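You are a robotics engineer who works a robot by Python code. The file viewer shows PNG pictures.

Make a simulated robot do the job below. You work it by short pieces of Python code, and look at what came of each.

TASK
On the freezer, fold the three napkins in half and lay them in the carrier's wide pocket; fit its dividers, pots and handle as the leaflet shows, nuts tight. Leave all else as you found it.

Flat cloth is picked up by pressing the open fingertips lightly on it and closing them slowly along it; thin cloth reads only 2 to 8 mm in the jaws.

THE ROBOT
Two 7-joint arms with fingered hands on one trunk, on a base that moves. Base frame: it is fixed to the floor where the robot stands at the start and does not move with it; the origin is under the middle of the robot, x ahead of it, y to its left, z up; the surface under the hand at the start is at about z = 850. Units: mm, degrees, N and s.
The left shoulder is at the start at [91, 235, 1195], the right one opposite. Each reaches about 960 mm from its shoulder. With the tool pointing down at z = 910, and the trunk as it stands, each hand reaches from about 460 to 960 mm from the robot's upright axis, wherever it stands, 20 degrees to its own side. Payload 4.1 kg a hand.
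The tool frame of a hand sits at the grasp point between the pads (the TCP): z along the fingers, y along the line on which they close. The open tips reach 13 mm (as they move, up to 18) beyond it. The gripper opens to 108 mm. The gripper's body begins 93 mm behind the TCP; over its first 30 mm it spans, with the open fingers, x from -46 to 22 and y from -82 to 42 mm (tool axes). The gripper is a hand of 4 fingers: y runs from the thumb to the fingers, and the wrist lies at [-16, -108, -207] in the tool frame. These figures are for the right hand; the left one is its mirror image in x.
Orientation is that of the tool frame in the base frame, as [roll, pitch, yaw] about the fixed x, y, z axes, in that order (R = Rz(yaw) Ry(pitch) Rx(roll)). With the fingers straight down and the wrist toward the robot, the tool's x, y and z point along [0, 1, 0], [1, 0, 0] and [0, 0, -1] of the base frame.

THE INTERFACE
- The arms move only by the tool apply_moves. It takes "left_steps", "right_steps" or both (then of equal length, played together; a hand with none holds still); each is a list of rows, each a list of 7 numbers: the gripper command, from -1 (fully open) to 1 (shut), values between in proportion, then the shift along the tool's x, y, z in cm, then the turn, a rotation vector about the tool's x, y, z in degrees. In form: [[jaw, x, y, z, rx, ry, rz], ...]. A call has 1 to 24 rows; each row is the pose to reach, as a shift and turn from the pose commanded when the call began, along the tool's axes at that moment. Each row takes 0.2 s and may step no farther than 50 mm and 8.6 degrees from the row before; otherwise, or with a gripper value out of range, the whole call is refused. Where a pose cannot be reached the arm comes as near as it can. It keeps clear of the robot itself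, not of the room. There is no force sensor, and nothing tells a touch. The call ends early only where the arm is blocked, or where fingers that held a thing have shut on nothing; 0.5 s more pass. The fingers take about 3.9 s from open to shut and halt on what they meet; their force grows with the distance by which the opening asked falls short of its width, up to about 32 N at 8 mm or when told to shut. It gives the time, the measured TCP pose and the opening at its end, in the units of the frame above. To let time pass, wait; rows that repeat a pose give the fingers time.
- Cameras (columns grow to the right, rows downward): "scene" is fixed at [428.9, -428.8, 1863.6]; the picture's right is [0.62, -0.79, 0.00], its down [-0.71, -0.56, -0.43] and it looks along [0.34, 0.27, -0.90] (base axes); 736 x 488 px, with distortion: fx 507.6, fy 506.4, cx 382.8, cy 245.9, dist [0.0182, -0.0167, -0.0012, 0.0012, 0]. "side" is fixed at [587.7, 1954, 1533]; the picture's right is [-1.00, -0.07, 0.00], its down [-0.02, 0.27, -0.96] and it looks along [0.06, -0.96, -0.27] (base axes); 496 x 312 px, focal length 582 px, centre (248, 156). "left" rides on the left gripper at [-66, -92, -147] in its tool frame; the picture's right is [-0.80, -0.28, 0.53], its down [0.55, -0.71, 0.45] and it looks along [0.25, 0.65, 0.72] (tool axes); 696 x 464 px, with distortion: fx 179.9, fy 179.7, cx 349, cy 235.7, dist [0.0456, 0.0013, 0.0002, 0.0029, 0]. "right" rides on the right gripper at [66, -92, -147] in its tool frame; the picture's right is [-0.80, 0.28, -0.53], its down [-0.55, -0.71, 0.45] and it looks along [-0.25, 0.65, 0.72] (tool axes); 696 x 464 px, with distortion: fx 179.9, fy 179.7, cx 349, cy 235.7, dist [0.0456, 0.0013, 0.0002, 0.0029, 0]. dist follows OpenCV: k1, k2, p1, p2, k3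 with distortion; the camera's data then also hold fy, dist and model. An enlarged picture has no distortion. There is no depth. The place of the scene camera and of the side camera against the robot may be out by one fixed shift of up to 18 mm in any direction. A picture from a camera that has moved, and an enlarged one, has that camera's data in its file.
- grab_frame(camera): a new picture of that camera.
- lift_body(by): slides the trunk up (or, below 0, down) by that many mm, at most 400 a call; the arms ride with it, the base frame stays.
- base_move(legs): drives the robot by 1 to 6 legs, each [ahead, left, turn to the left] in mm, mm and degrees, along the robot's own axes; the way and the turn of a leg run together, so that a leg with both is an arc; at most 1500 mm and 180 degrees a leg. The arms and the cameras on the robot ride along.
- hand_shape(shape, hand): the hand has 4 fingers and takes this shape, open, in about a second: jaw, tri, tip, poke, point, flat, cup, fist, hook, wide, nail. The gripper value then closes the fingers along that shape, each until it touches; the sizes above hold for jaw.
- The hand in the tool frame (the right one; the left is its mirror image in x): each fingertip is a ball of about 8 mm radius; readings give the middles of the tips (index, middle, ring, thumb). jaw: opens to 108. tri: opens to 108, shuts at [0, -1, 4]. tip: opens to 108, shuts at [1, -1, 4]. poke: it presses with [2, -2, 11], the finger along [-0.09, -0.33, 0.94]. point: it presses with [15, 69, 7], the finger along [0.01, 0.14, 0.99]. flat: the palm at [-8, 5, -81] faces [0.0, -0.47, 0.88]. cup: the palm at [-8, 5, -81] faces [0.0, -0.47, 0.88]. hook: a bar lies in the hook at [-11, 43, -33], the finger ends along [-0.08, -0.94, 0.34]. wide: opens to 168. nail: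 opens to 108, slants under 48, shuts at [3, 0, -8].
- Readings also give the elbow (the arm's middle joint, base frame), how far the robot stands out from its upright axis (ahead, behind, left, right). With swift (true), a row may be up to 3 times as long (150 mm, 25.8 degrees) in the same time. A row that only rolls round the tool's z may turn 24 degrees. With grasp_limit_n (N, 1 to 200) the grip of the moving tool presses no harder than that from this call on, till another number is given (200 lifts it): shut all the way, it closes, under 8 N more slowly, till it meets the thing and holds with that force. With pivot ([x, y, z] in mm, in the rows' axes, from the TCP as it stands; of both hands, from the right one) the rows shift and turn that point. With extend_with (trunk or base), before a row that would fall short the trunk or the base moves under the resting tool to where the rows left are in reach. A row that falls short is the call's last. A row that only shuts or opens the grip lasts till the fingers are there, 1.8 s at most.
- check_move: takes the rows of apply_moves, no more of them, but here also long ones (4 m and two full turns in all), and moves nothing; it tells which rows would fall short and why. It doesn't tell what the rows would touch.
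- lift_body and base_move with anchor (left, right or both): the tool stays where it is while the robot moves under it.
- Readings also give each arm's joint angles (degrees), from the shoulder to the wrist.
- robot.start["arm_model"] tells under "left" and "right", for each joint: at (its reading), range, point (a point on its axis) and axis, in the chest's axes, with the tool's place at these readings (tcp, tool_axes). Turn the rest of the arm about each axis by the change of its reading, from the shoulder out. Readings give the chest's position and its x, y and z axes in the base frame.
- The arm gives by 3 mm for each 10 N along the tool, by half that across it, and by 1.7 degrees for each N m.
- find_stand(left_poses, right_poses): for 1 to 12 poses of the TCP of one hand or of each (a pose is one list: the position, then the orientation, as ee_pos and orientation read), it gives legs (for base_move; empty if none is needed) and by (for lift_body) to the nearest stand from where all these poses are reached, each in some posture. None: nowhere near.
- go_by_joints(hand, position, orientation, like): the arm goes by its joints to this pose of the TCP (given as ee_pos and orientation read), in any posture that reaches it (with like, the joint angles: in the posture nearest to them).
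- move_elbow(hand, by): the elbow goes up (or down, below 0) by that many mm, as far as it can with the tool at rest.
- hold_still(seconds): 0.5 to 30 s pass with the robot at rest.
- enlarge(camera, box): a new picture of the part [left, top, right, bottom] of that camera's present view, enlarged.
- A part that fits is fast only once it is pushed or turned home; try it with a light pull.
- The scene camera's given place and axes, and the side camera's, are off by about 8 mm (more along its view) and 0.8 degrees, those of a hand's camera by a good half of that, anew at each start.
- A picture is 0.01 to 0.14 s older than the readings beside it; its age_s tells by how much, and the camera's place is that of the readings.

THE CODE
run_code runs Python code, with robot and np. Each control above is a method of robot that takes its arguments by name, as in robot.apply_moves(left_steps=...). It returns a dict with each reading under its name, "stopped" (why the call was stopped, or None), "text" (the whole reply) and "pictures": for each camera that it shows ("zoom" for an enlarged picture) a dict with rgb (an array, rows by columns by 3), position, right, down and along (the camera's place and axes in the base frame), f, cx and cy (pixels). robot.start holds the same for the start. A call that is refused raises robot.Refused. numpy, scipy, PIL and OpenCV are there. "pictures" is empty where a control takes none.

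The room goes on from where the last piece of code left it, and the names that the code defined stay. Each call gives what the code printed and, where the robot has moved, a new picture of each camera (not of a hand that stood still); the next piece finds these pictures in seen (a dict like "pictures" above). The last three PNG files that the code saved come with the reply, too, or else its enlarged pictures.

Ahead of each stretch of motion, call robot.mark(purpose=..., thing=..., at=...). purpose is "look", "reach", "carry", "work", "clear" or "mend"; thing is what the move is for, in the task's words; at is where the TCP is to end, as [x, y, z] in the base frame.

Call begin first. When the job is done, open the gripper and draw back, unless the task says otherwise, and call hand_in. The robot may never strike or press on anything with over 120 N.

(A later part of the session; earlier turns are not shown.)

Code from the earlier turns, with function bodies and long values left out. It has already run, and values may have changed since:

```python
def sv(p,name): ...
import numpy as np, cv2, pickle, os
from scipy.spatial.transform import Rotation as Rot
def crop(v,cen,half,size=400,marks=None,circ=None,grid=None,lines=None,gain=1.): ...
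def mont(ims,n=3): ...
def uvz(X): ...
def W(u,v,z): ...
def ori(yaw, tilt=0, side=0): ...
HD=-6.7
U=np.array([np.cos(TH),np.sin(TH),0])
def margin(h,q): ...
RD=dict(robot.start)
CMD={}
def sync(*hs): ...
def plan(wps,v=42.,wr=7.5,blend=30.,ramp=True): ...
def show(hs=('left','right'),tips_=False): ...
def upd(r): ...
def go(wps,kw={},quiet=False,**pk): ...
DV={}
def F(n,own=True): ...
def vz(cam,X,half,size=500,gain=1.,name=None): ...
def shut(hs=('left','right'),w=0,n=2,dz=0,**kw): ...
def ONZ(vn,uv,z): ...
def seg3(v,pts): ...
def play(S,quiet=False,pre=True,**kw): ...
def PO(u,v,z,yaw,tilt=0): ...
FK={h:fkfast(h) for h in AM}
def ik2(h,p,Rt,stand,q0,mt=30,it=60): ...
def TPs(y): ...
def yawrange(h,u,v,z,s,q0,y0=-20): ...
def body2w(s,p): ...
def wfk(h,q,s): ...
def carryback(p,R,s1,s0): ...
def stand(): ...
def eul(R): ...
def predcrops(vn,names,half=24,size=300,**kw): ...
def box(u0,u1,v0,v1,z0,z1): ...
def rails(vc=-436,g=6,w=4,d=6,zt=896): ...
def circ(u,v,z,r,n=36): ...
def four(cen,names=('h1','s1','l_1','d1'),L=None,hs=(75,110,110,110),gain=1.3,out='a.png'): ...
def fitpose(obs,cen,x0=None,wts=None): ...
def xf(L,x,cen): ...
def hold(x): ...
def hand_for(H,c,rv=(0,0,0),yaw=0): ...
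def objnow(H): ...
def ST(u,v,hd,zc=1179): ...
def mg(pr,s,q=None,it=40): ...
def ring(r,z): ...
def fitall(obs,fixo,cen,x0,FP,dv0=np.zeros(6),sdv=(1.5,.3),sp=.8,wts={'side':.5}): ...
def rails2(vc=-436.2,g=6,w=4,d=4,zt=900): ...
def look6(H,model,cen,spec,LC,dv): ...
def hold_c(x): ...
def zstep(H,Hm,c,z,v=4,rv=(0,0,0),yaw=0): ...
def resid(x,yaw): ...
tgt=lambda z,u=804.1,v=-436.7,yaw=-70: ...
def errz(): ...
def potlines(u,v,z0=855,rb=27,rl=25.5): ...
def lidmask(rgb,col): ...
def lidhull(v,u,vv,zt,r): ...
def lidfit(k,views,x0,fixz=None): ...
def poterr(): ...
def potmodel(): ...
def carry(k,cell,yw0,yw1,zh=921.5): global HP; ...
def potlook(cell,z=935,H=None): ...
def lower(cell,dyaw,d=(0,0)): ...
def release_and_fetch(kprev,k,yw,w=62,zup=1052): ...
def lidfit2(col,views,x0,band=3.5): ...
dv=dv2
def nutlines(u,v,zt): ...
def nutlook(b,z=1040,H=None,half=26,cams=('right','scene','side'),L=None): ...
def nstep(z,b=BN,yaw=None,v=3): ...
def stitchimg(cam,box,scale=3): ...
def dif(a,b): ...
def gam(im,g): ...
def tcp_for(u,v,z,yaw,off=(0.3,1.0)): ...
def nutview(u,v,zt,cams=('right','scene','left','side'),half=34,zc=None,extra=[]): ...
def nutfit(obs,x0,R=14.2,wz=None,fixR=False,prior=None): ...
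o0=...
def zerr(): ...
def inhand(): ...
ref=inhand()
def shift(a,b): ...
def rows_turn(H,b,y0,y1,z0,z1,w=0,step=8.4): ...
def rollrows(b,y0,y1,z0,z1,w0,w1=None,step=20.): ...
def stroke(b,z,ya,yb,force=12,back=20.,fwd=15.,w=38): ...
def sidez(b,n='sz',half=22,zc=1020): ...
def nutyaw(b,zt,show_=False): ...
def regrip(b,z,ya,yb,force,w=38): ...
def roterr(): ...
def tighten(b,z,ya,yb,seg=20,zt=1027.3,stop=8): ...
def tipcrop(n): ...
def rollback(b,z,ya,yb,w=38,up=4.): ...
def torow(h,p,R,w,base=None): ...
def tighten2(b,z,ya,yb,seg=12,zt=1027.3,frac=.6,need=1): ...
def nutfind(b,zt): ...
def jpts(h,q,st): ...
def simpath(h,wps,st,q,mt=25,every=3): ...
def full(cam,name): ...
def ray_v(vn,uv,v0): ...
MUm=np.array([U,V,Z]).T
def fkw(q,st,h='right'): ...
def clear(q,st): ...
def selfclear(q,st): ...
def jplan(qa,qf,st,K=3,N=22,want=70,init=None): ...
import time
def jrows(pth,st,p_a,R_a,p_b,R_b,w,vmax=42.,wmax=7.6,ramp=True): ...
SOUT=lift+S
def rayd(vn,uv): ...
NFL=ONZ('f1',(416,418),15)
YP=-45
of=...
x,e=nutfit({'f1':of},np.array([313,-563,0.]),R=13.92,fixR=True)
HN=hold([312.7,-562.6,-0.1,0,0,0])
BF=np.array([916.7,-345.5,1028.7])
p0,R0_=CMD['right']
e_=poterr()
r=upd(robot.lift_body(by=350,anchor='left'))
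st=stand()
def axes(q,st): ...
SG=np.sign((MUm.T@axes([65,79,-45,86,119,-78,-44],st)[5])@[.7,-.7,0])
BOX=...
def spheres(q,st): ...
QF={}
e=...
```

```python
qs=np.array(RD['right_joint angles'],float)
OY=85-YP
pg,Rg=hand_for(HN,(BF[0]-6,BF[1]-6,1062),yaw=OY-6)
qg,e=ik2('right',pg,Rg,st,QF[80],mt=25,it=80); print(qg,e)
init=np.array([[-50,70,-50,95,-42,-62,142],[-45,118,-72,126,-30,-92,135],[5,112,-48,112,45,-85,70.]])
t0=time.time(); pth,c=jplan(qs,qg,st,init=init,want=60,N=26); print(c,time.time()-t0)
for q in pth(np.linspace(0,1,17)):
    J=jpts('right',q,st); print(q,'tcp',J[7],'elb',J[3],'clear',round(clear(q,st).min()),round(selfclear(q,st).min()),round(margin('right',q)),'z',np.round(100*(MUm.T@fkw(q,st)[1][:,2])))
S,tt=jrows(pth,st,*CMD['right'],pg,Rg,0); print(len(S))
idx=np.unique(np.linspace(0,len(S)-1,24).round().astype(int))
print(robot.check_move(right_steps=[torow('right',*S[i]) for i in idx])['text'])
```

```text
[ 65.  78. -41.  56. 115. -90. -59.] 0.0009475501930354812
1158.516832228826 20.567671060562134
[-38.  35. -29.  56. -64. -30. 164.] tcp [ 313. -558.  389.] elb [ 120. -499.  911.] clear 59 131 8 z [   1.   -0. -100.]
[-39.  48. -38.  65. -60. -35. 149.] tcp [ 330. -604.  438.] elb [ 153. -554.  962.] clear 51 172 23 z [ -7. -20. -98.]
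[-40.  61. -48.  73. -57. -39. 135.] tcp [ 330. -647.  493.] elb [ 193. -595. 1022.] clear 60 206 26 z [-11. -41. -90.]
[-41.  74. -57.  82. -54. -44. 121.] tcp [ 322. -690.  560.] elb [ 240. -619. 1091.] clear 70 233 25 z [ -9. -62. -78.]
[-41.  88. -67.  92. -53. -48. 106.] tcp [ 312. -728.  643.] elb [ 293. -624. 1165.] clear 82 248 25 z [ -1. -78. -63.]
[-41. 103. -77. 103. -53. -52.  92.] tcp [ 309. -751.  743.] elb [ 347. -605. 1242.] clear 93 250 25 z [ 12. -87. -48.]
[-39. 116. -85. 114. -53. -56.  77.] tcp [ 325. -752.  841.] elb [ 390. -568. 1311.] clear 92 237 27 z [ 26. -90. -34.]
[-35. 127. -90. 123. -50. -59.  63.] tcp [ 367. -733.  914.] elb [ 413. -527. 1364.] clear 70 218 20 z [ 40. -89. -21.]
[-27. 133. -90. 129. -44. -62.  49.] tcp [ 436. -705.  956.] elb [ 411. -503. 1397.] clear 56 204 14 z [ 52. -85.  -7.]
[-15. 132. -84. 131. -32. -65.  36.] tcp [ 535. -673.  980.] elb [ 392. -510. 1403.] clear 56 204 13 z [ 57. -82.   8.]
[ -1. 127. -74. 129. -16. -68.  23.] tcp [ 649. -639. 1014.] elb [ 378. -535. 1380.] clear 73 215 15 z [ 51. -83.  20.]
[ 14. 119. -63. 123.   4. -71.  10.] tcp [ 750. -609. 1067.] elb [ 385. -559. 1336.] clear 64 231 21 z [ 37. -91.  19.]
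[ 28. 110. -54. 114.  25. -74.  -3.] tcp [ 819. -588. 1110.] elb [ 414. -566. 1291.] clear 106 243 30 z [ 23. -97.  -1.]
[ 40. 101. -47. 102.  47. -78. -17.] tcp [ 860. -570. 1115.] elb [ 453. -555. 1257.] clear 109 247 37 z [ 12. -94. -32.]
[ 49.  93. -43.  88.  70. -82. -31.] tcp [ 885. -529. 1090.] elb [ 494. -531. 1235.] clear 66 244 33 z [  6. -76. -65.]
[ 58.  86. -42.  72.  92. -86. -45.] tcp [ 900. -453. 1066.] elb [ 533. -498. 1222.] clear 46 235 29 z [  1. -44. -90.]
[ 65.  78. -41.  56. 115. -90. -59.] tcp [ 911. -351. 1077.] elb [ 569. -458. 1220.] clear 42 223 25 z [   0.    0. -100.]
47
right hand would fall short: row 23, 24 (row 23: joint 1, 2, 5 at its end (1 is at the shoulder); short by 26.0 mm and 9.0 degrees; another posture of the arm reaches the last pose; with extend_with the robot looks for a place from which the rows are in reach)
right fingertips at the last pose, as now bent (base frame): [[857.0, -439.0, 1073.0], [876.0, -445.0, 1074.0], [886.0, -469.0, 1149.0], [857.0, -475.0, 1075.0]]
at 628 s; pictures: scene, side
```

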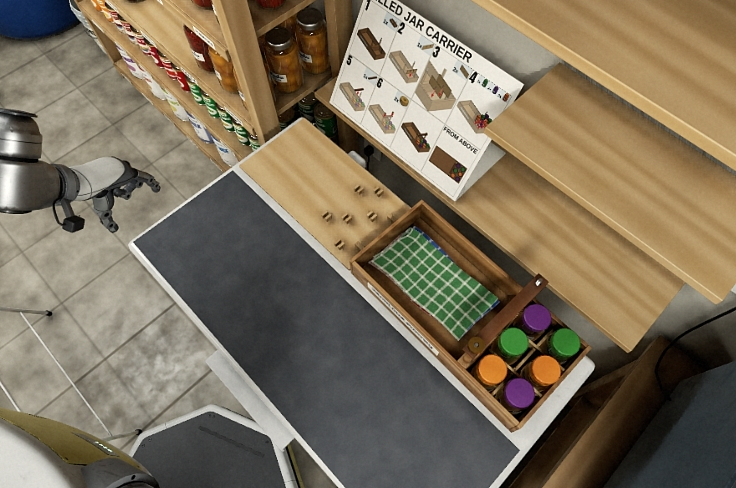

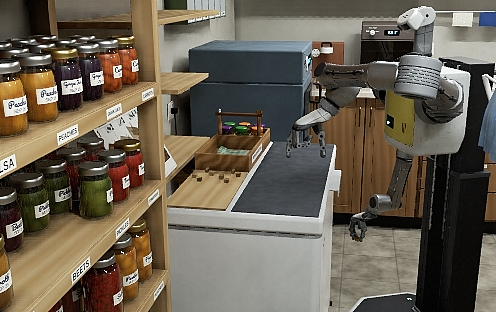

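```python
def chkrows(S):
    idx=np.unique(np.linspace(0,len(S)-1,min(24,len(S))).round().astype(int))
    t=robot.check_move(right_steps=[torow('right',*S[i]) for i in idx])['text']; return t.split('\n')[0]
for cut,via in ((10,[(800,-500,1125,None)]),(7,None)):
    pass
rev=SOUT[::-1]
key=[rev[i] for i in (3,8,13,18,23,27)]
print([uvz(k[0]) for k in key])
for mid_ in ((850,-470,1110,0),(860,-440,1100,20),(870,-420,1090,40)):
    Rm=Rot.from_rotvec(-np.radians(20)*U).as_matrix()@ori(HD+mid_[3])
    wps=[dict(right=(k[0],k[1],0),b=200) for k in key]+[dict(right=(W(*mid_[:3]),Rm,0),b=200),dict(right=(pg,Rg,0))]
    S=plan(wps)['right']; print(mid_,len(S),chkrows(S))
q=simpath('right',wps,st,qs,every=3)
```

```text
[array([ 309., -599.,  494.]), array([ 258., -688.,  668.]), array([ 315., -721.,  857.]), array([ 483., -687.,  974.]), array([ 658., -633., 1073.]), array([ 749., -578., 1150.])]
(850, -470, 1110, 0) 47 every row is in reach
(860, -440, 1100, 20) 46 every row is in reach
(870, -420, 1090, 40) 46 every row is in reach
0 [ 312. -570.  408.] [-41.  34. -22.  61. -61. -29. 153.] 19 0.0 elb [  97. -498.  921.] wr [ 226. -498.  614.]
3 [ 299. -615.  523.] [-51.  54. -35.  87. -41. -51. 139.] 15 0.0 elb [ 122. -582. 1029.] wr [ 222. -512.  719.]
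6 [ 273. -667.  633.] [-46.  80. -64. 102. -36. -71. 144.] 20 0.0 elb [ 245. -626. 1131.] wr [ 198. -537.  813.]
9 [ 283. -702.  752.] [-44.  96. -77. 114. -38. -84. 143.] 22 0.0 elb [ 315. -618. 1212.] wr [ 194. -553.  908.]
12 [ 340. -712.  862.] [-43. 111. -83. 124. -39. -92. 140.] 20 0.0 elb [ 374. -584. 1287.] wr [ 226. -552.  989.]
15 [ 435. -696.  941.] [-35. 122. -84. 130. -36. -98. 139.] 14 0.0 elb [ 404. -548. 1338.] wr [ 289. -534. 1025.]
18 [ 539. -669. 1006.] [-12. 128. -88. 132. -30. -97. 134.] 12 0.1 elb [ 387. -530. 1381.] wr [ 375. -507. 1047.]
21 [ 643. -635. 1067.] [  11.  125.  -85.  131.  -20. -100.  126.] 13 0.1 elb [ 362. -550. 1368.] wr [ 480. -467. 1064.]
24 [ 727. -588. 1127.] [  28.  121.  -72.  129.    1. -100.  121.] 15 0.0 elb [ 368. -562. 1344.] wr [ 584. -404. 1138.]
27 [ 769. -548. 1133.] [ 30. 122. -65. 128.   8. -86. 112.] 16 0.0 elb [ 366. -560. 1349.] wr [ 606. -387. 1183.]
30 [ 794. -518. 1127.] [ 31. 126. -62. 126.  15. -61.  97.] 18 0.0 elb [ 346. -552. 1373.] wr [ 617. -406. 1230.]
33 [ 820. -485. 1115.] [ 29. 125. -52. 120.  37. -43.  67.] 22 0.0 elb [ 357. -551. 1370.] wr [ 657. -422. 1270.]
36 [ 843. -455. 1104.] [ 24. 115. -32. 109.  75. -48.  21.] 32 0.0 elb [ 399. -557. 1327.] wr [ 718. -433. 1301.]
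39 [ 865. -424. 1094.] [ 39.  94. -24.  92.  88. -76. -12.] 39 0.0 elb [ 478. -543. 1231.] wr [ 794. -438. 1317.]
42 [ 894. -380. 1082.] [ 48.  83. -23.  77.  99. -84. -36.] 31 0.0 elb [ 528. -506. 1196.] wr [ 852. -453. 1301.]
45 [ 911. -351. 1077.] [ 60.  75. -27.  56. 106. -95. -57.] 20 0.0 elb [ 574. -452. 1194.] wr [ 906. -461. 1284.]
at 628 s; pictures: scene, side
```

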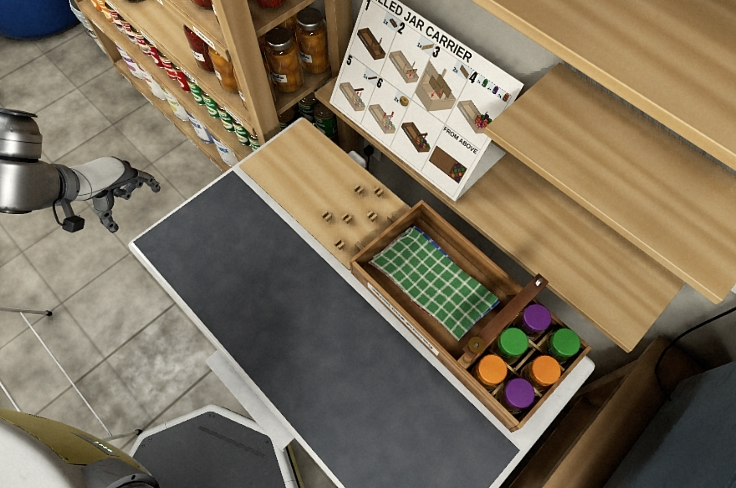

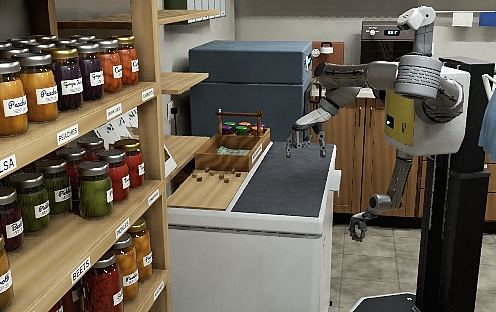

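```python
pg,Rg=hand_for(HN,(BF[0]-2,BF[1]-4,1052),yaw=OY-2)
wps=[dict(right=(k[0],k[1],0),b=200) for k in key]+[dict(right=(W(870,-420,1090),Rm,0),b=200),dict(right=(pg,Rg,0),b=14),dict(right=(*hand_for(HN,(BF[0],BF[1],1033.5),yaw=OY),0),v=12)]
S=plan(wps)['right']; q=qs.copy(); cl=[]
for p,R,w in S:
    q,e=ik2('right',p,R,st,q,mt=25,it=12); cl.append(clear(q,st)[:,[0,1,3,4,5,6,7]].min())
print(len(S),np.array(cl),chkrows(S))
assert min(cl)>22
play({'right':S[:24]}); print(uvz(RD['right_elbow']))
assert uvz(RD['right_elbow'])[2]>1150 and RD['right_width']>14
play({'right':S[24:]})
np.set_printoptions(precision=2,suppress=True)
nutlook(BF)
```

```text
49 [ 63.  63.  65.  70.  80.  93. 103. 110. 116. 108.  96.  79.  61.  54.  58.  76.  70.  59.  51.  58.  67.  79.  91. 102. 115. 134. 145. 153. 156. 157. 158.
 159. 158. 151. 142. 132. 124. 117. 110.  86.  75.  66.  62.  60.  50.  42.  36.  33.  32.] every row is in reach
t 633.4 rows 24
right uvz [ 696. -610. 1106.] err [-0. -0.  0.] rot [ 0.  0. -0.] w 17.9 q [-14, 134, -52, 132, 2, -97, 140] [[9.3, 15.1, 4.9], [-9.8, 15.2, 3.7], [-27.2, -4.8, -70.1], [-1.0, -20.4, 2.8]]
[ 407. -498. 1415.]
t 641.3 rows 25
right uvz [ 916. -346. 1050.] err [-1. -1.  1.] rot [ 0. -0. -0.] w 16.7 q [58, 72, -26, 56, 106, -96, -62] [[9.7, 16.6, 4.8], [-9.4, 14.2, 4.0], [-27.2, -4.8, -70.1], [-0.5, -18.9, 2.8]]
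expected [ 916.  -346.8 1034.6   -0.1   -0.2  129.7]
at 641 s; pictures: scene, right, side, a.png
```

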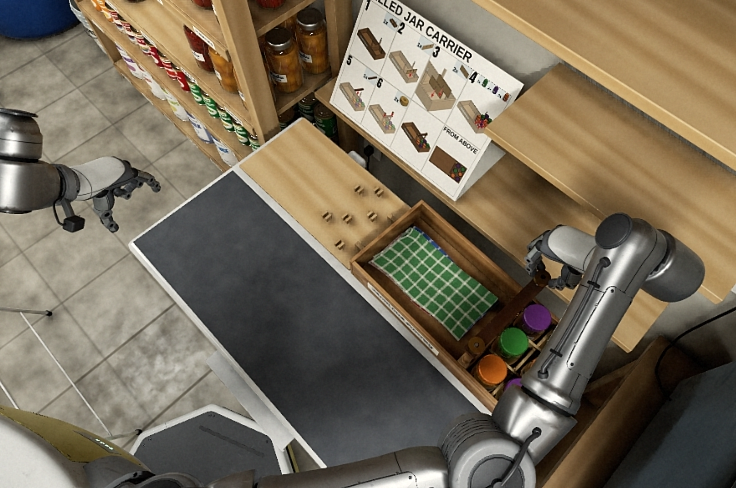

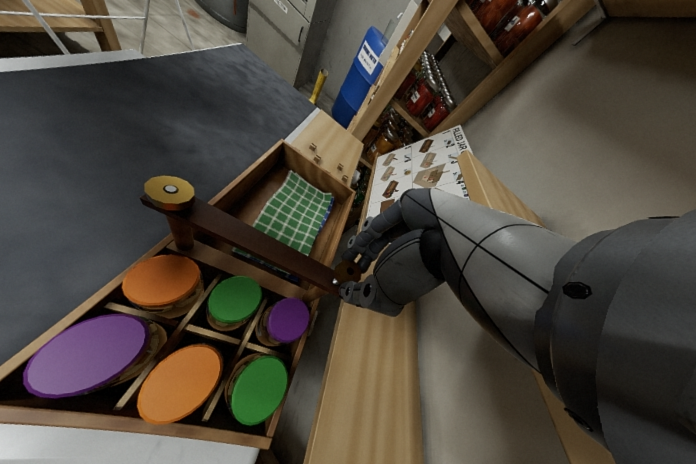

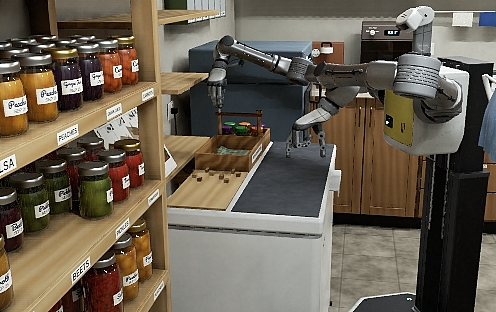

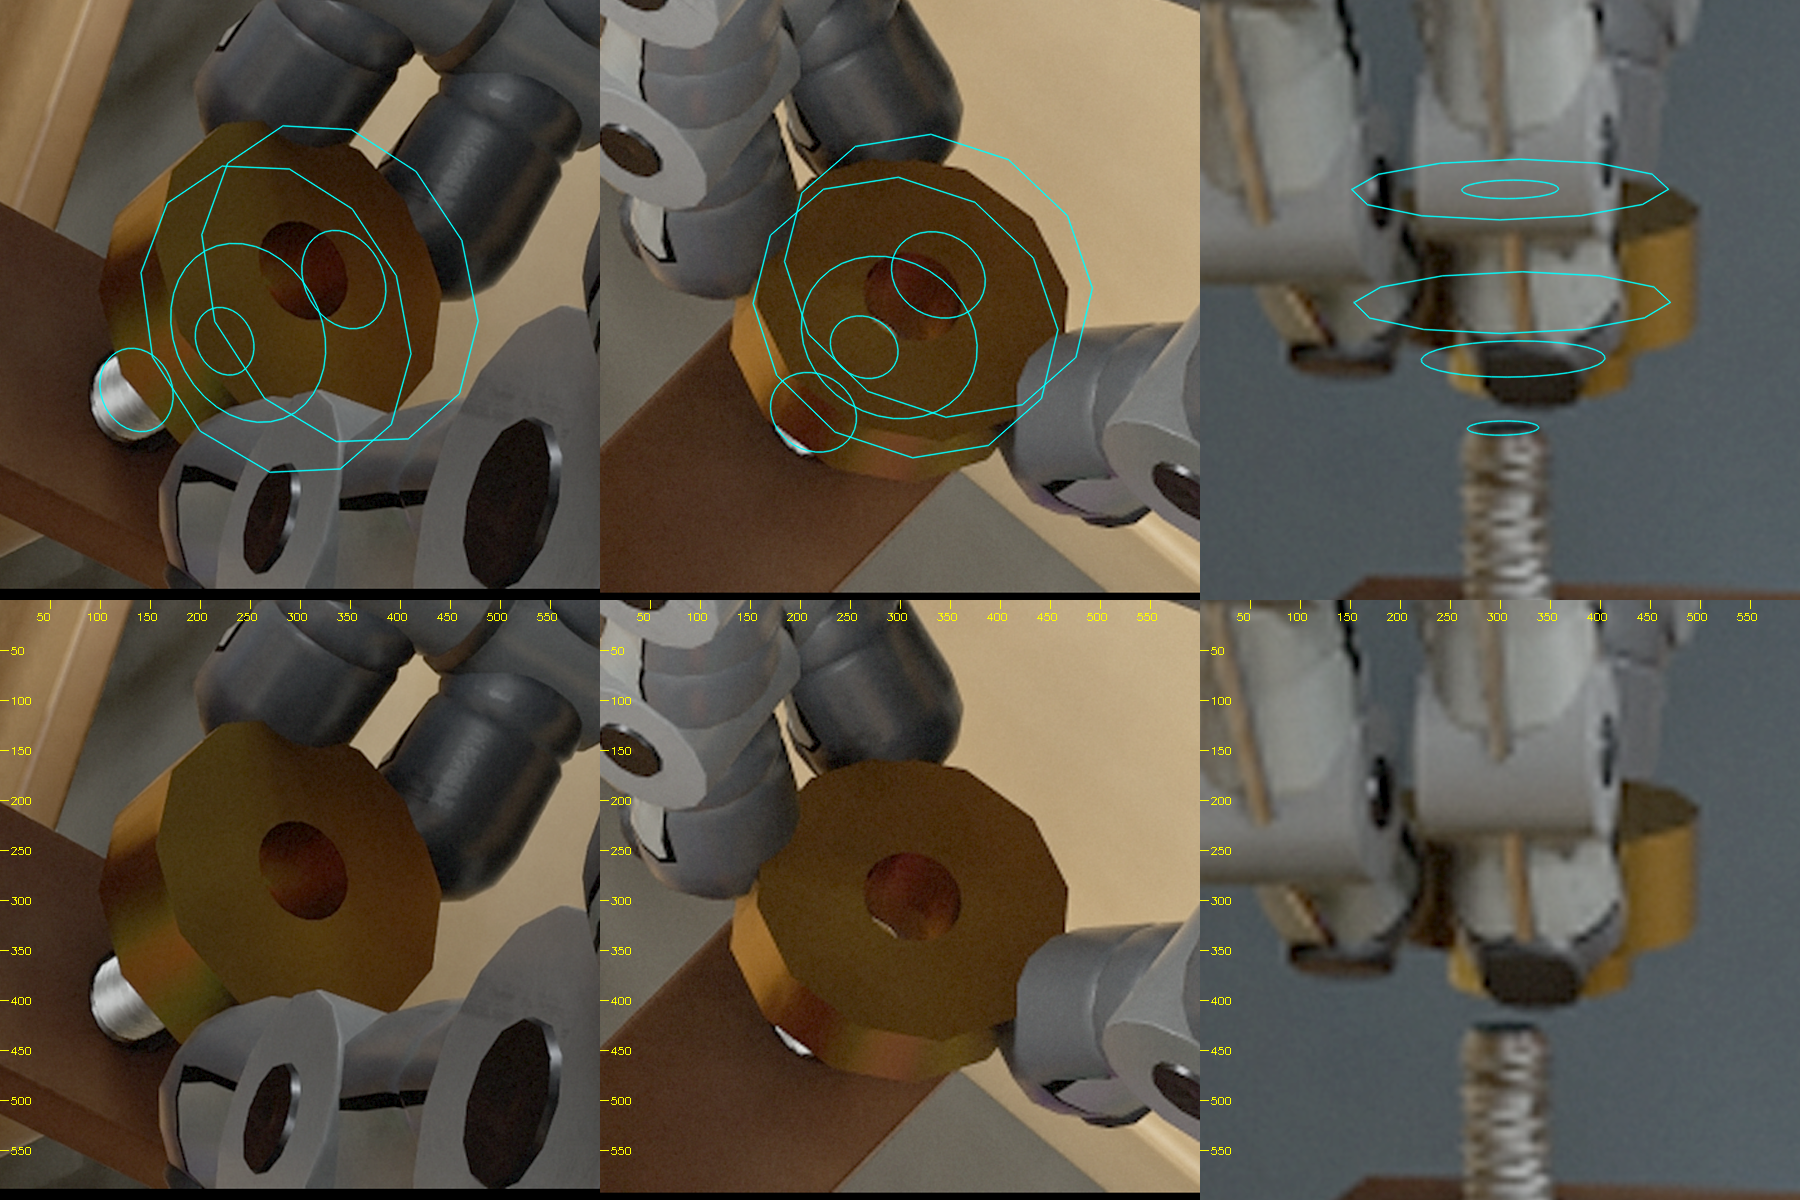

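```python
for i,cam in enumerate(('right','scene')):
    n='k%d'%i; vz(cam,W(BF[0]-2,BF[1],1042),22,size=900,name=n,gain=2.2); DV[n]=dv if cam=='right' else None
sv(mont([crop(F('k%d'%i),(450,450),450,900,grid=50) for i in range(2)],2),'a.png')
vz('side',W(BF[0],BF[1],1034),22,size=900,name='k2',gain=1.5)
sv(crop(F('k2'),(450,450),450,900,grid=50,lines=[seg3(F('k2'),l) for l in circ(BF[0],BF[1],BF[2],3.1)]),'b.png')
print(poterr(),roterr())
```

```text
[-0.75 -1.28  1.1 ] [ 0.08 -0.12 -0.3 ]
at 641 s; pictures: a.png, b.png
```

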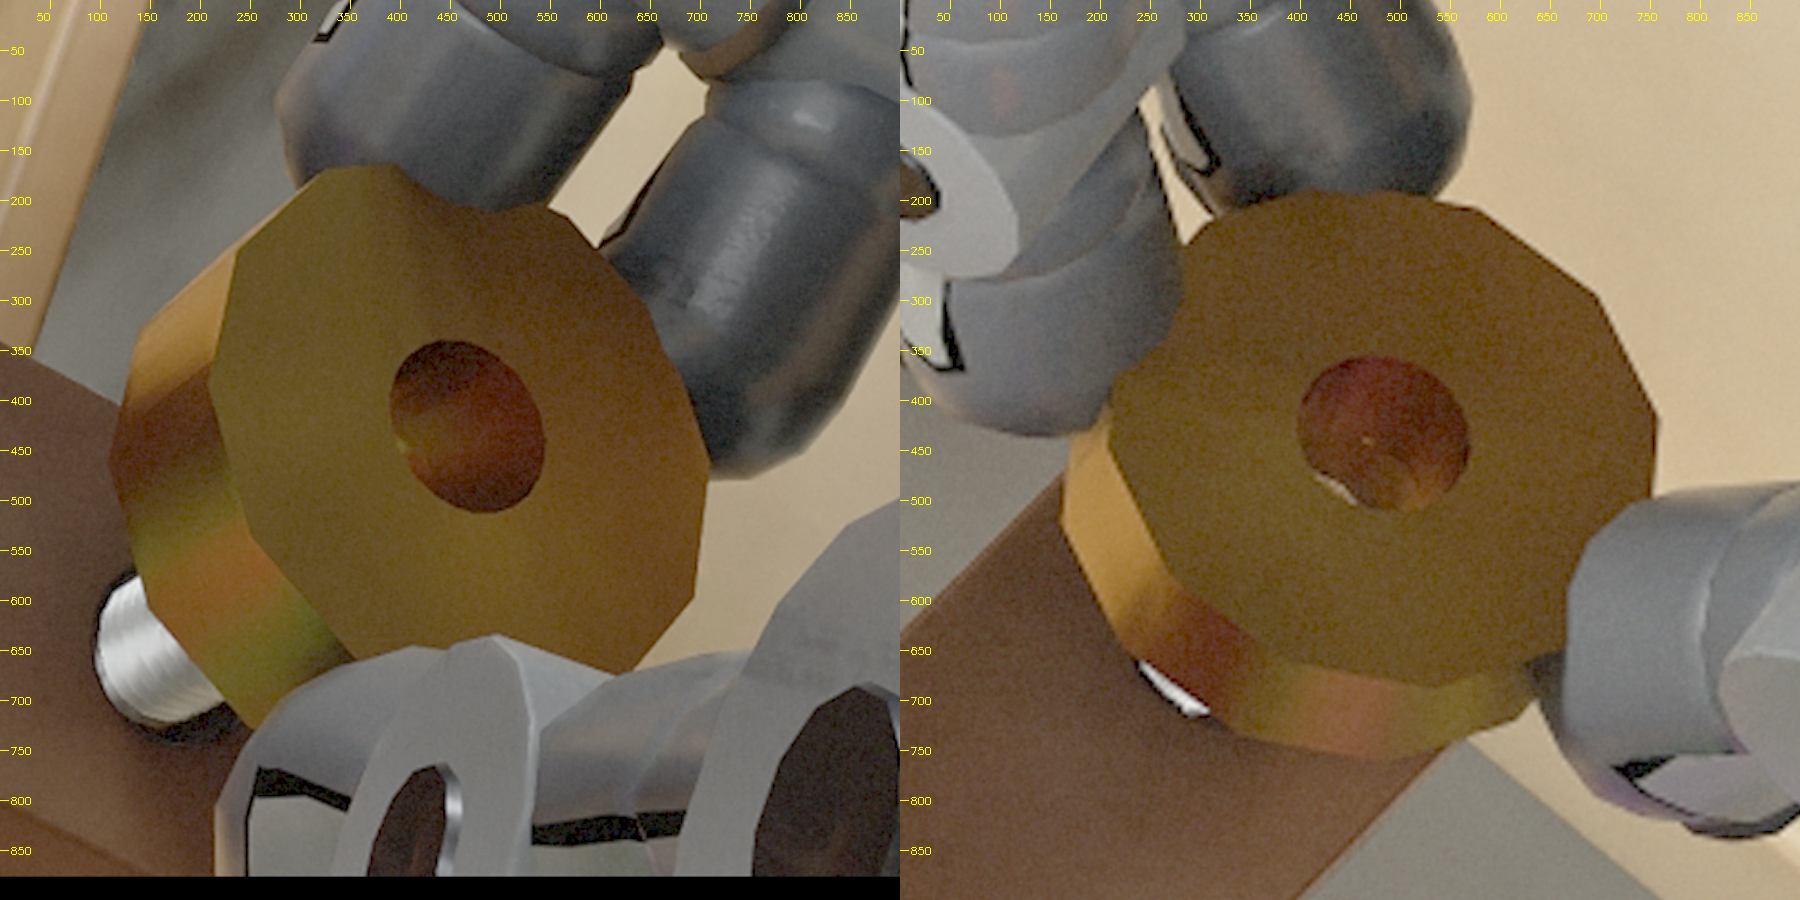

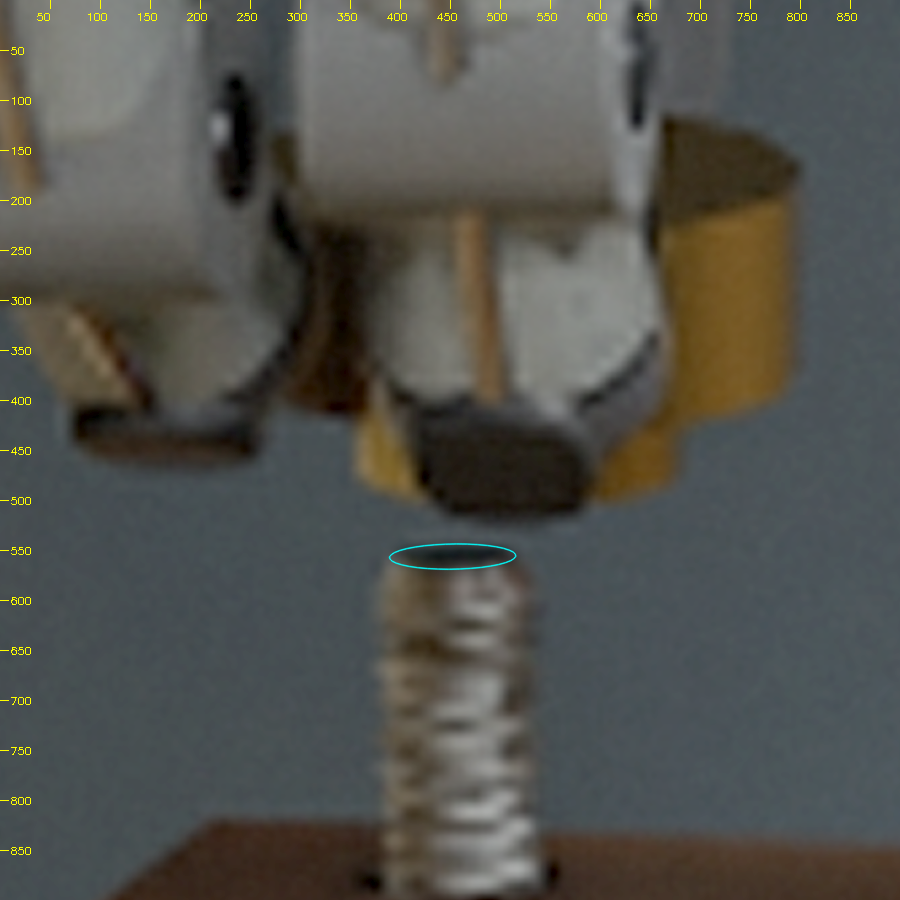

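```python
o0=dict(top=[(323,168),(237,252),(209,383),(245,530),(567,217),(712,467),(694,598)],bot=[(139,329),(108,461),(147,603),(245,725)],hole=(467,427))
o1=dict(top=[(578,209),(697,294),(759,420),(207,443),(270,577),(392,667),(536,689)],bot=[(160,512),(218,640),(335,734),(481,761),(616,720)],hole=(484,433))
x0=np.array([913,-346,1033.])
for nm,ob,wz in (('both',{'k0':o0,'k1':o1},None),('right',{'k0':o0},None),('right z',{'k0':o0},1032.9),('scene z',{'k1':o1},1032.9),('both z',{'k0':o0,'k1':o1},1032.9)):
    x,e=nutfit(ob,x0,R=13.95,fixR=True,wz=wz); print(nm,x,round(e,2))
print('bolt base by right cam',ONZ('k0',(175,657),1012.5))
def nutL(x): 
    Rm=Rot.from_rotvec(np.radians([x[3],x[4],0])).as_matrix()@Rot.from_euler('z',x[5],degrees=True).as_matrix()
    return [np.array(l)@Rm.T+x[:3] for l in nutlines(0,0,15)]
sv(mont([crop(F('k%d'%i),(450,450),450,600,lines=[seg3(F('k%d'%i),l) for l in nutL(x)+circ(BF[0],BF[1],1012.5,4)]) for i in range(3)],3),'a.png')
```

```text
both [ 914.01 -346.81 1032.51   -1.44   -2.31  -13.16   13.96] 0.25
right [ 913.56 -347.4  1032.98   -2.32   -2.6   -13.79   13.95] 0.09
right z [ 913.6  -347.35 1032.9    -2.31   -2.62   16.21   13.95] 0.09
scene z [ 914.08 -346.56 1032.91   -0.53   -2.27   17.31   13.96] 0.13
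both z [ 913.94 -346.85 1032.7    -1.41   -2.43   16.82   13.96] 0.26
bolt base by right cam [ 917.06 -346.63 1012.5 ]
at 641 s; pictures: a.png
```

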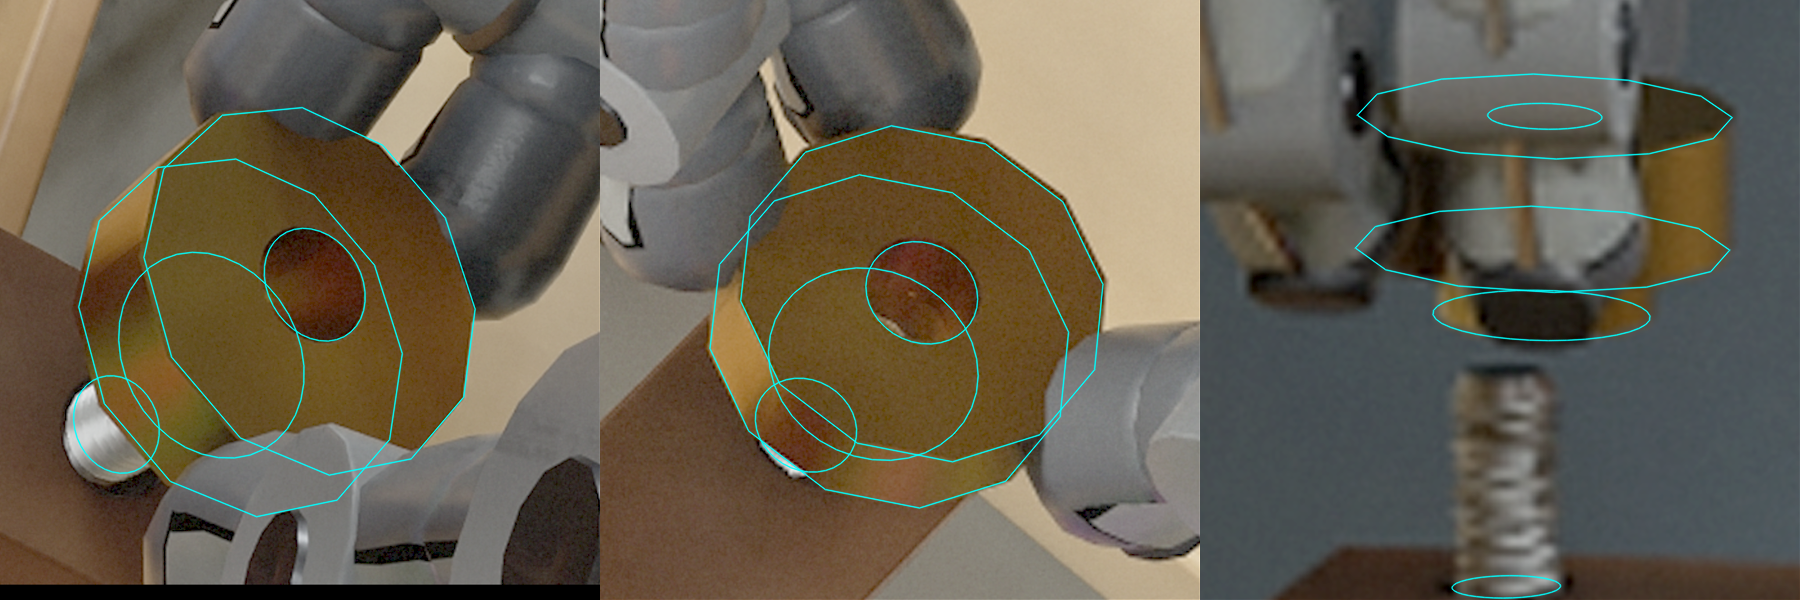

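```python
HN=hold_c([913.65,-346.4,1032.9,-1.3,-2.3,0]); print(HN[0])
robot.mark(purpose='work',thing='nut',at=list(map(float,hand_for(HN,(BF[0],BF[1],1017))[0])))
go([dict(right=(*hand_for(HN,(BF[0],BF[1],1029.9)),0),v=1.8)],ramp=False)
def nutlook2(b,zb,z=1036,half=24):
    L=nutL(np.array([b[0],b[1],zb,0,0,16.5]))+circ(b[0],b[1],b[2],3.1)+circ(b[0],b[1],1012.5,4); ims=[]
    for i,cam in enumerate(('right','scene','side')):
        n='y%d'%i; vz(cam,W(b[0],b[1],z),half,size=600,name=n,gain=2.0 if i<2 else 1.5); DV[n]=dv if cam=='right' else None; v=F(n)
        ims.append(crop(v,(300,300),300,600,lines=[seg3(v,l) for l in L]))
    sv(mont(ims+[crop(F('y%d'%i),(300,300),300,600,grid=50) for i in range(3)],3),'a.png')
nutlook2(BF,1029.9)
```

```text
[ 3.26 -1.55 15.5 ]
t 642.4 rows 3
right uvz [ 920.16 -345.2  1046.6 ] err [-0.54 -0.57  1.32] rot [ 0.21 -0.03  0.27] w 16.0 q [62, 70, -27, 48, 105, -100, -65] [[9.7, 16.6, 4.8], [-11.1, 14.1, 3.6], [-27.2, -4.8, -70.1], [-0.5, -18.9, 2.8]]
at 642 s; pictures: scene, right, side, a.png
```

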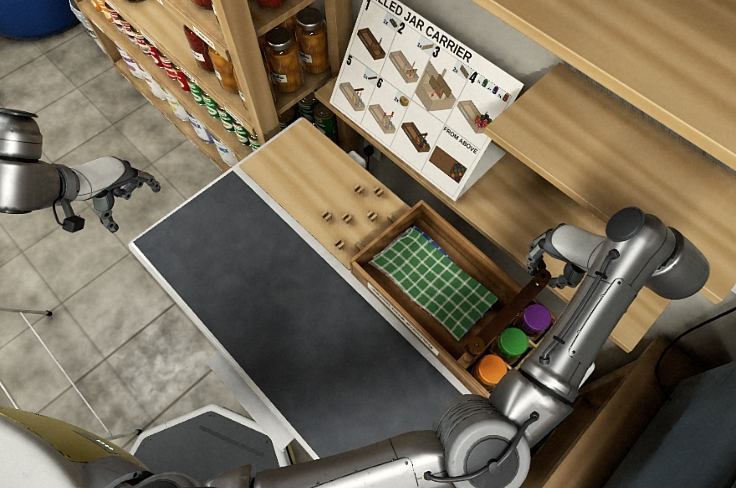

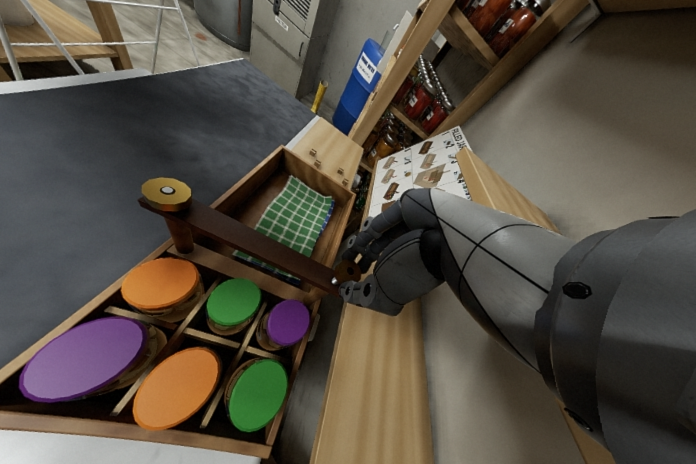

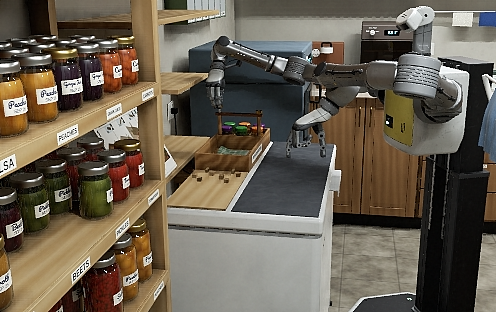

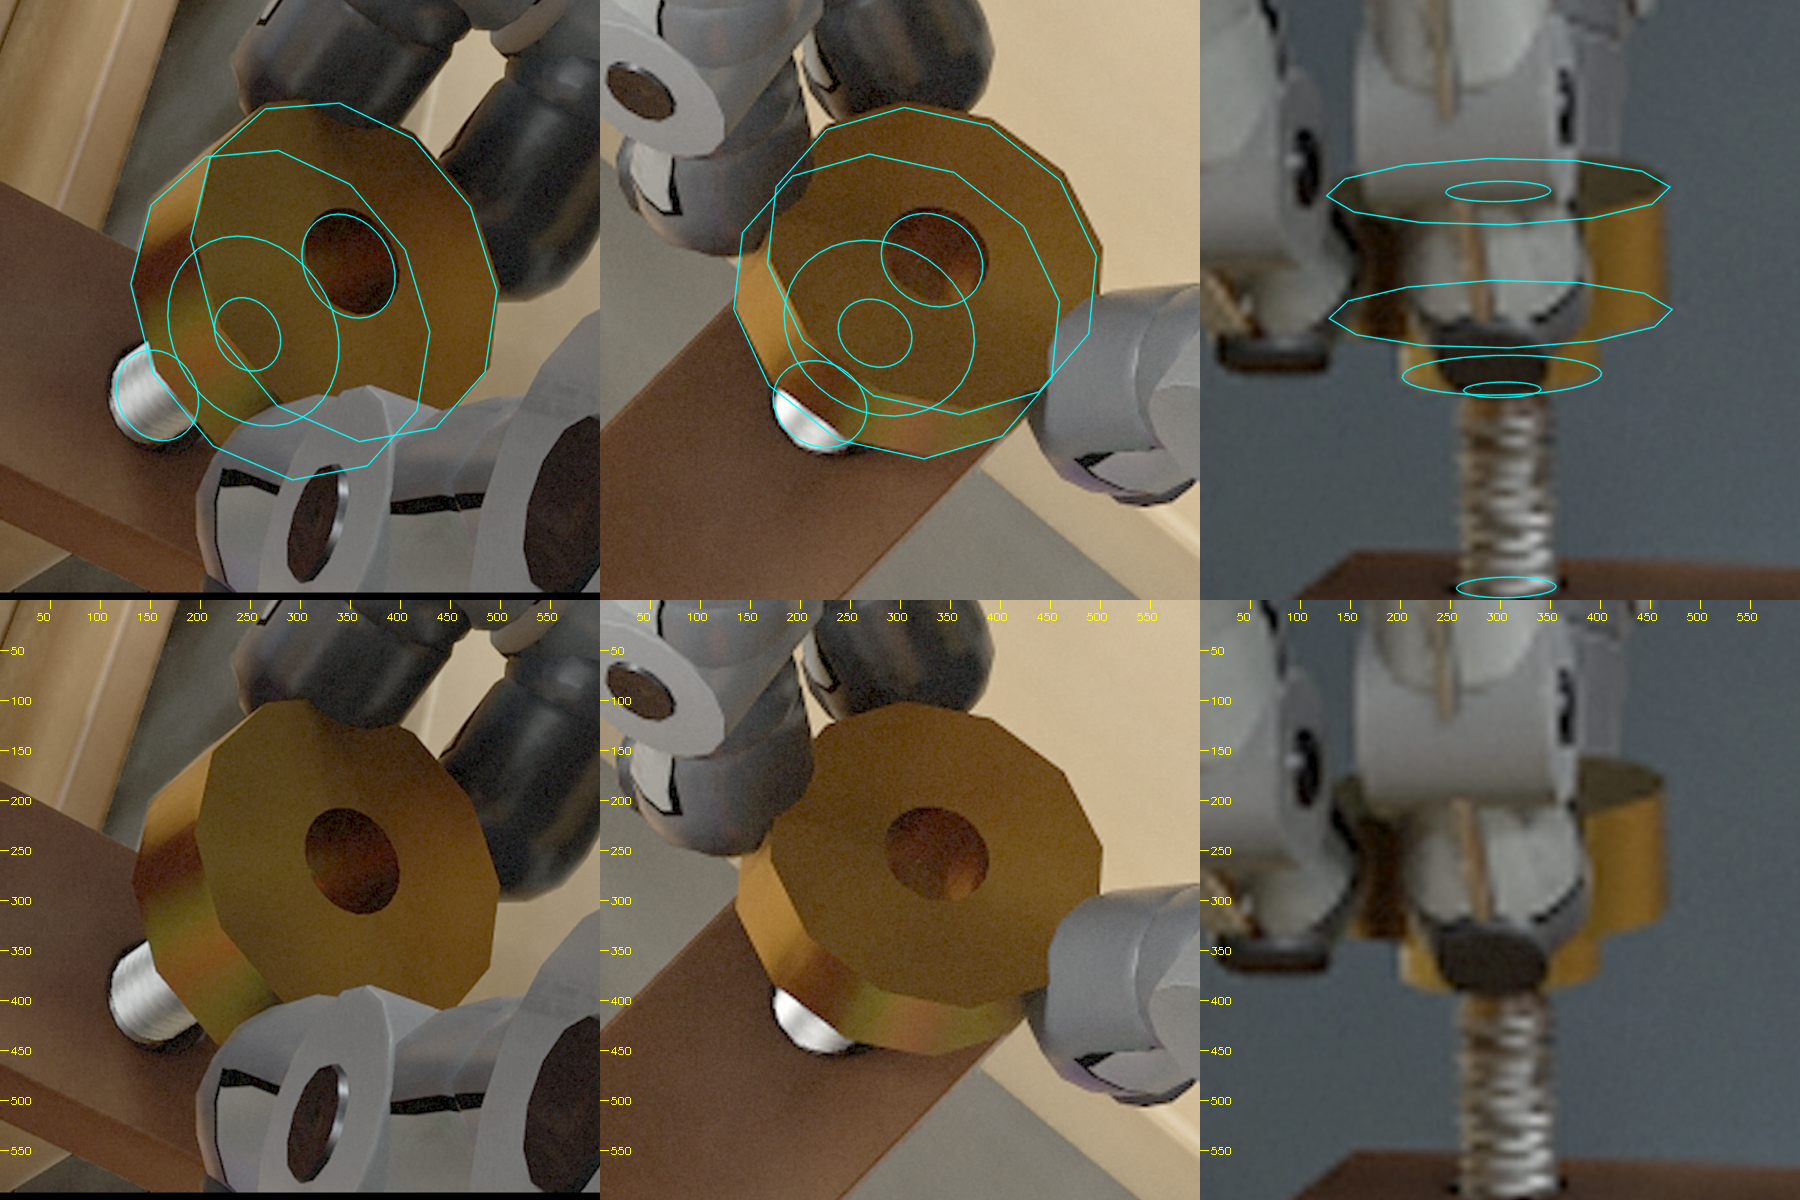

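```python
AF=BF+[-0.2,-0.2,0]; ez0=zerr(); ref=inhand()
go([dict(right=(*hand_for(HN,(AF[0],AF[1],1025.8)),0),v=1.4)],ramp=False)
s=shift(ref,inhand()); print(zerr()-ez0,s)
if zerr()-ez0<0.4 and abs(s[0])+abs(s[1])<8:
    go([dict(right=(*hand_for(HN,(AF[0],AF[1],1019.5)),0),v=1.6)],ramp=False)
    s=shift(ref,inhand()); print(zerr()-ez0,s)
    if zerr()-ez0<0.4:
        go([dict(right=(*hand_for(HN,(AF[0],AF[1],1015.6)),0),v=1.4)],ramp=False); print(zerr()-ez0,shift(ref,inhand()))
nutlook2(BF,1017.4,z=1026)
```

```text
t 643.9 rows 3
right uvz [ 918.79 -345.56 1043.  ] err [-1.71 -0.73  1.82] rot [ 0.11 -0.02  0.17] w 16.0 q [61, 70, -26, 50, 105, -99, -65] [[9.7, 16.6, 4.8], [-11.1, 14.1, 3.6], [-27.2, -4.8, -70.1], [-0.5, -18.9, 2.8]]
0.5000000000002274 (0, 0, 0.98)
at 644 s; pictures: scene, right, side, a.png
```

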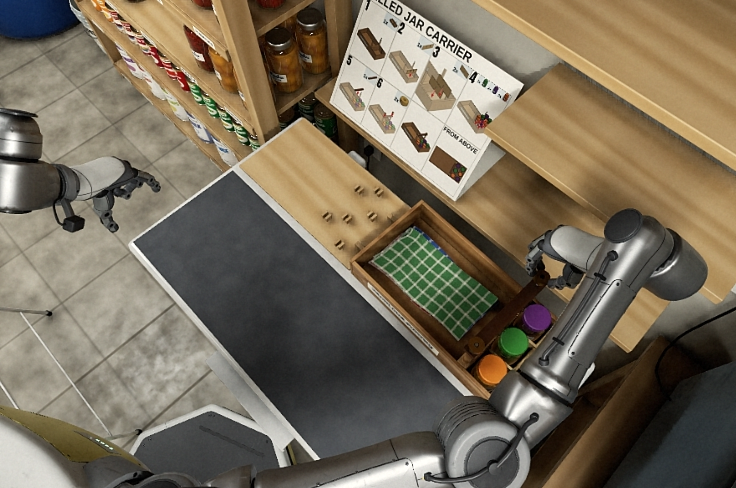

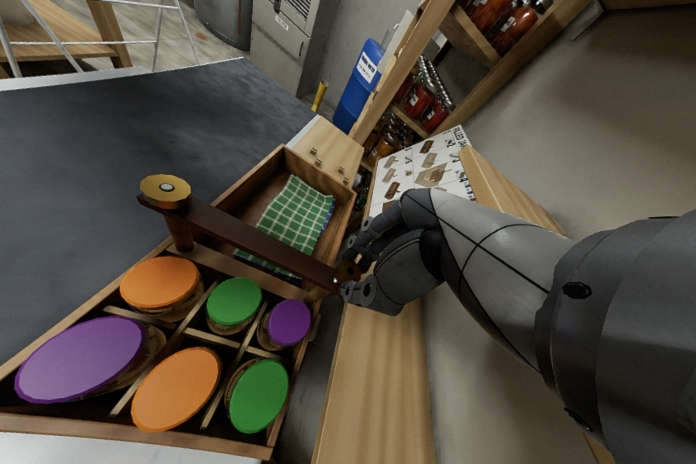

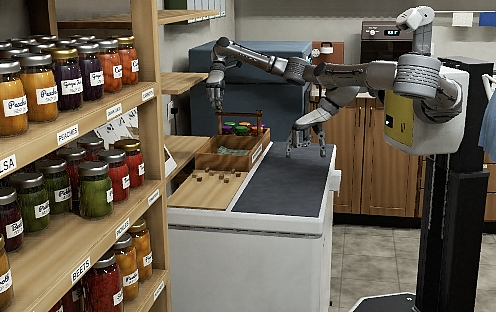

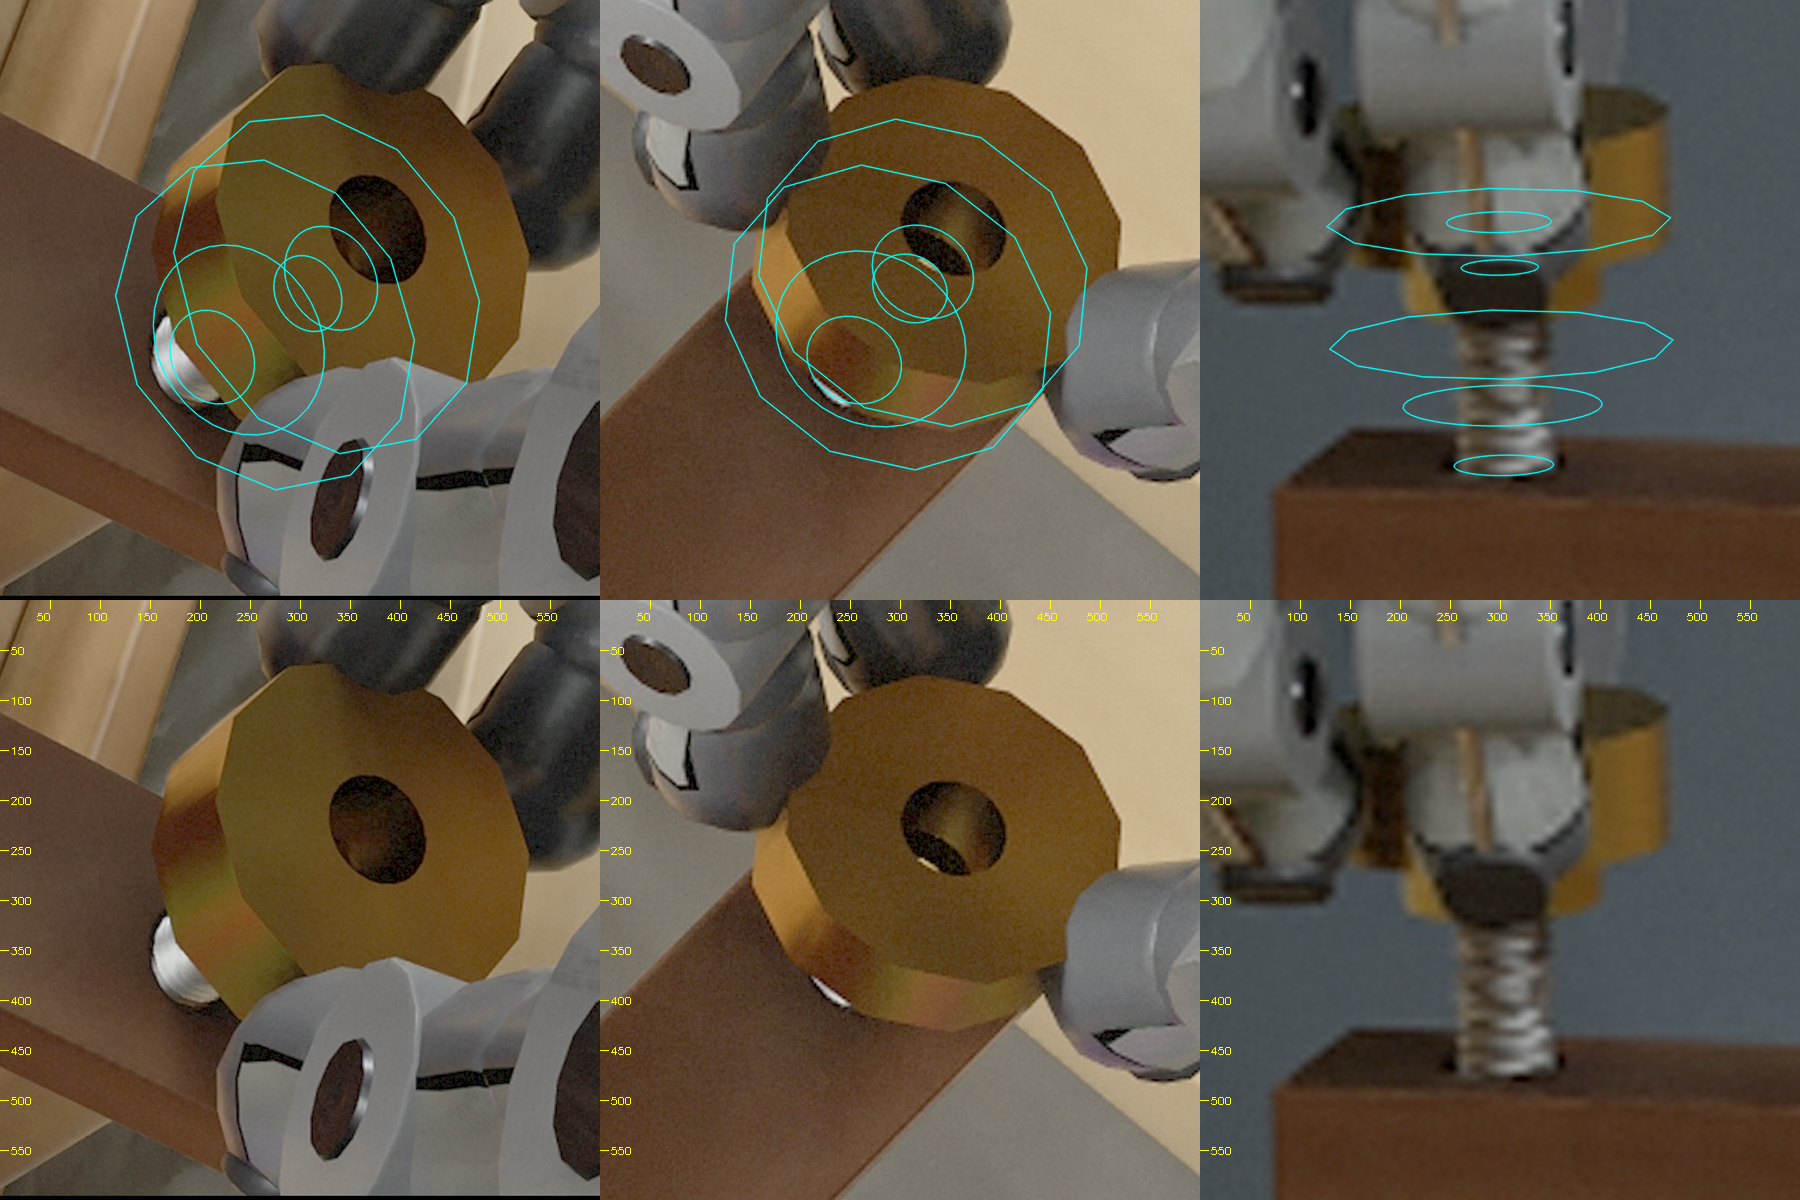

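```python
go([dict(right=(*hand_for(HN,(AF[0]+0.1,AF[1],1020.0)),0),v=1.5)],ramp=False)
s=shift(ref,inhand()); print(zerr()-ez0,s)
if zerr()-ez0<0.9 and abs(s[0])+abs(s[1])<8:
    go([dict(right=(*hand_for(HN,(AF[0]+0.1,AF[1],1015.6)),0),v=1.4)],ramp=False); print(zerr()-ez0,shift(ref,inhand()))
nutlook2(BF,1017.4,z=1026)
```

```text
t 645.0 rows 4
right uvz [ 919.12 -345.83 1036.7 ] err [-1.48 -0.99  1.32] rot [ 0.11 -0.02  0.17] w 16.0 q [60, 70, -26, 50, 105, -99, -65] [[9.7, 16.6, 4.8], [-11.1, 14.1, 3.6], [-27.2, -4.8, -70.1], [-0.5, -18.9, 2.8]]
2.2737367544323206e-13 (-8, 6, 0.57)
at 645 s; pictures: scene, right, side, a.png
```

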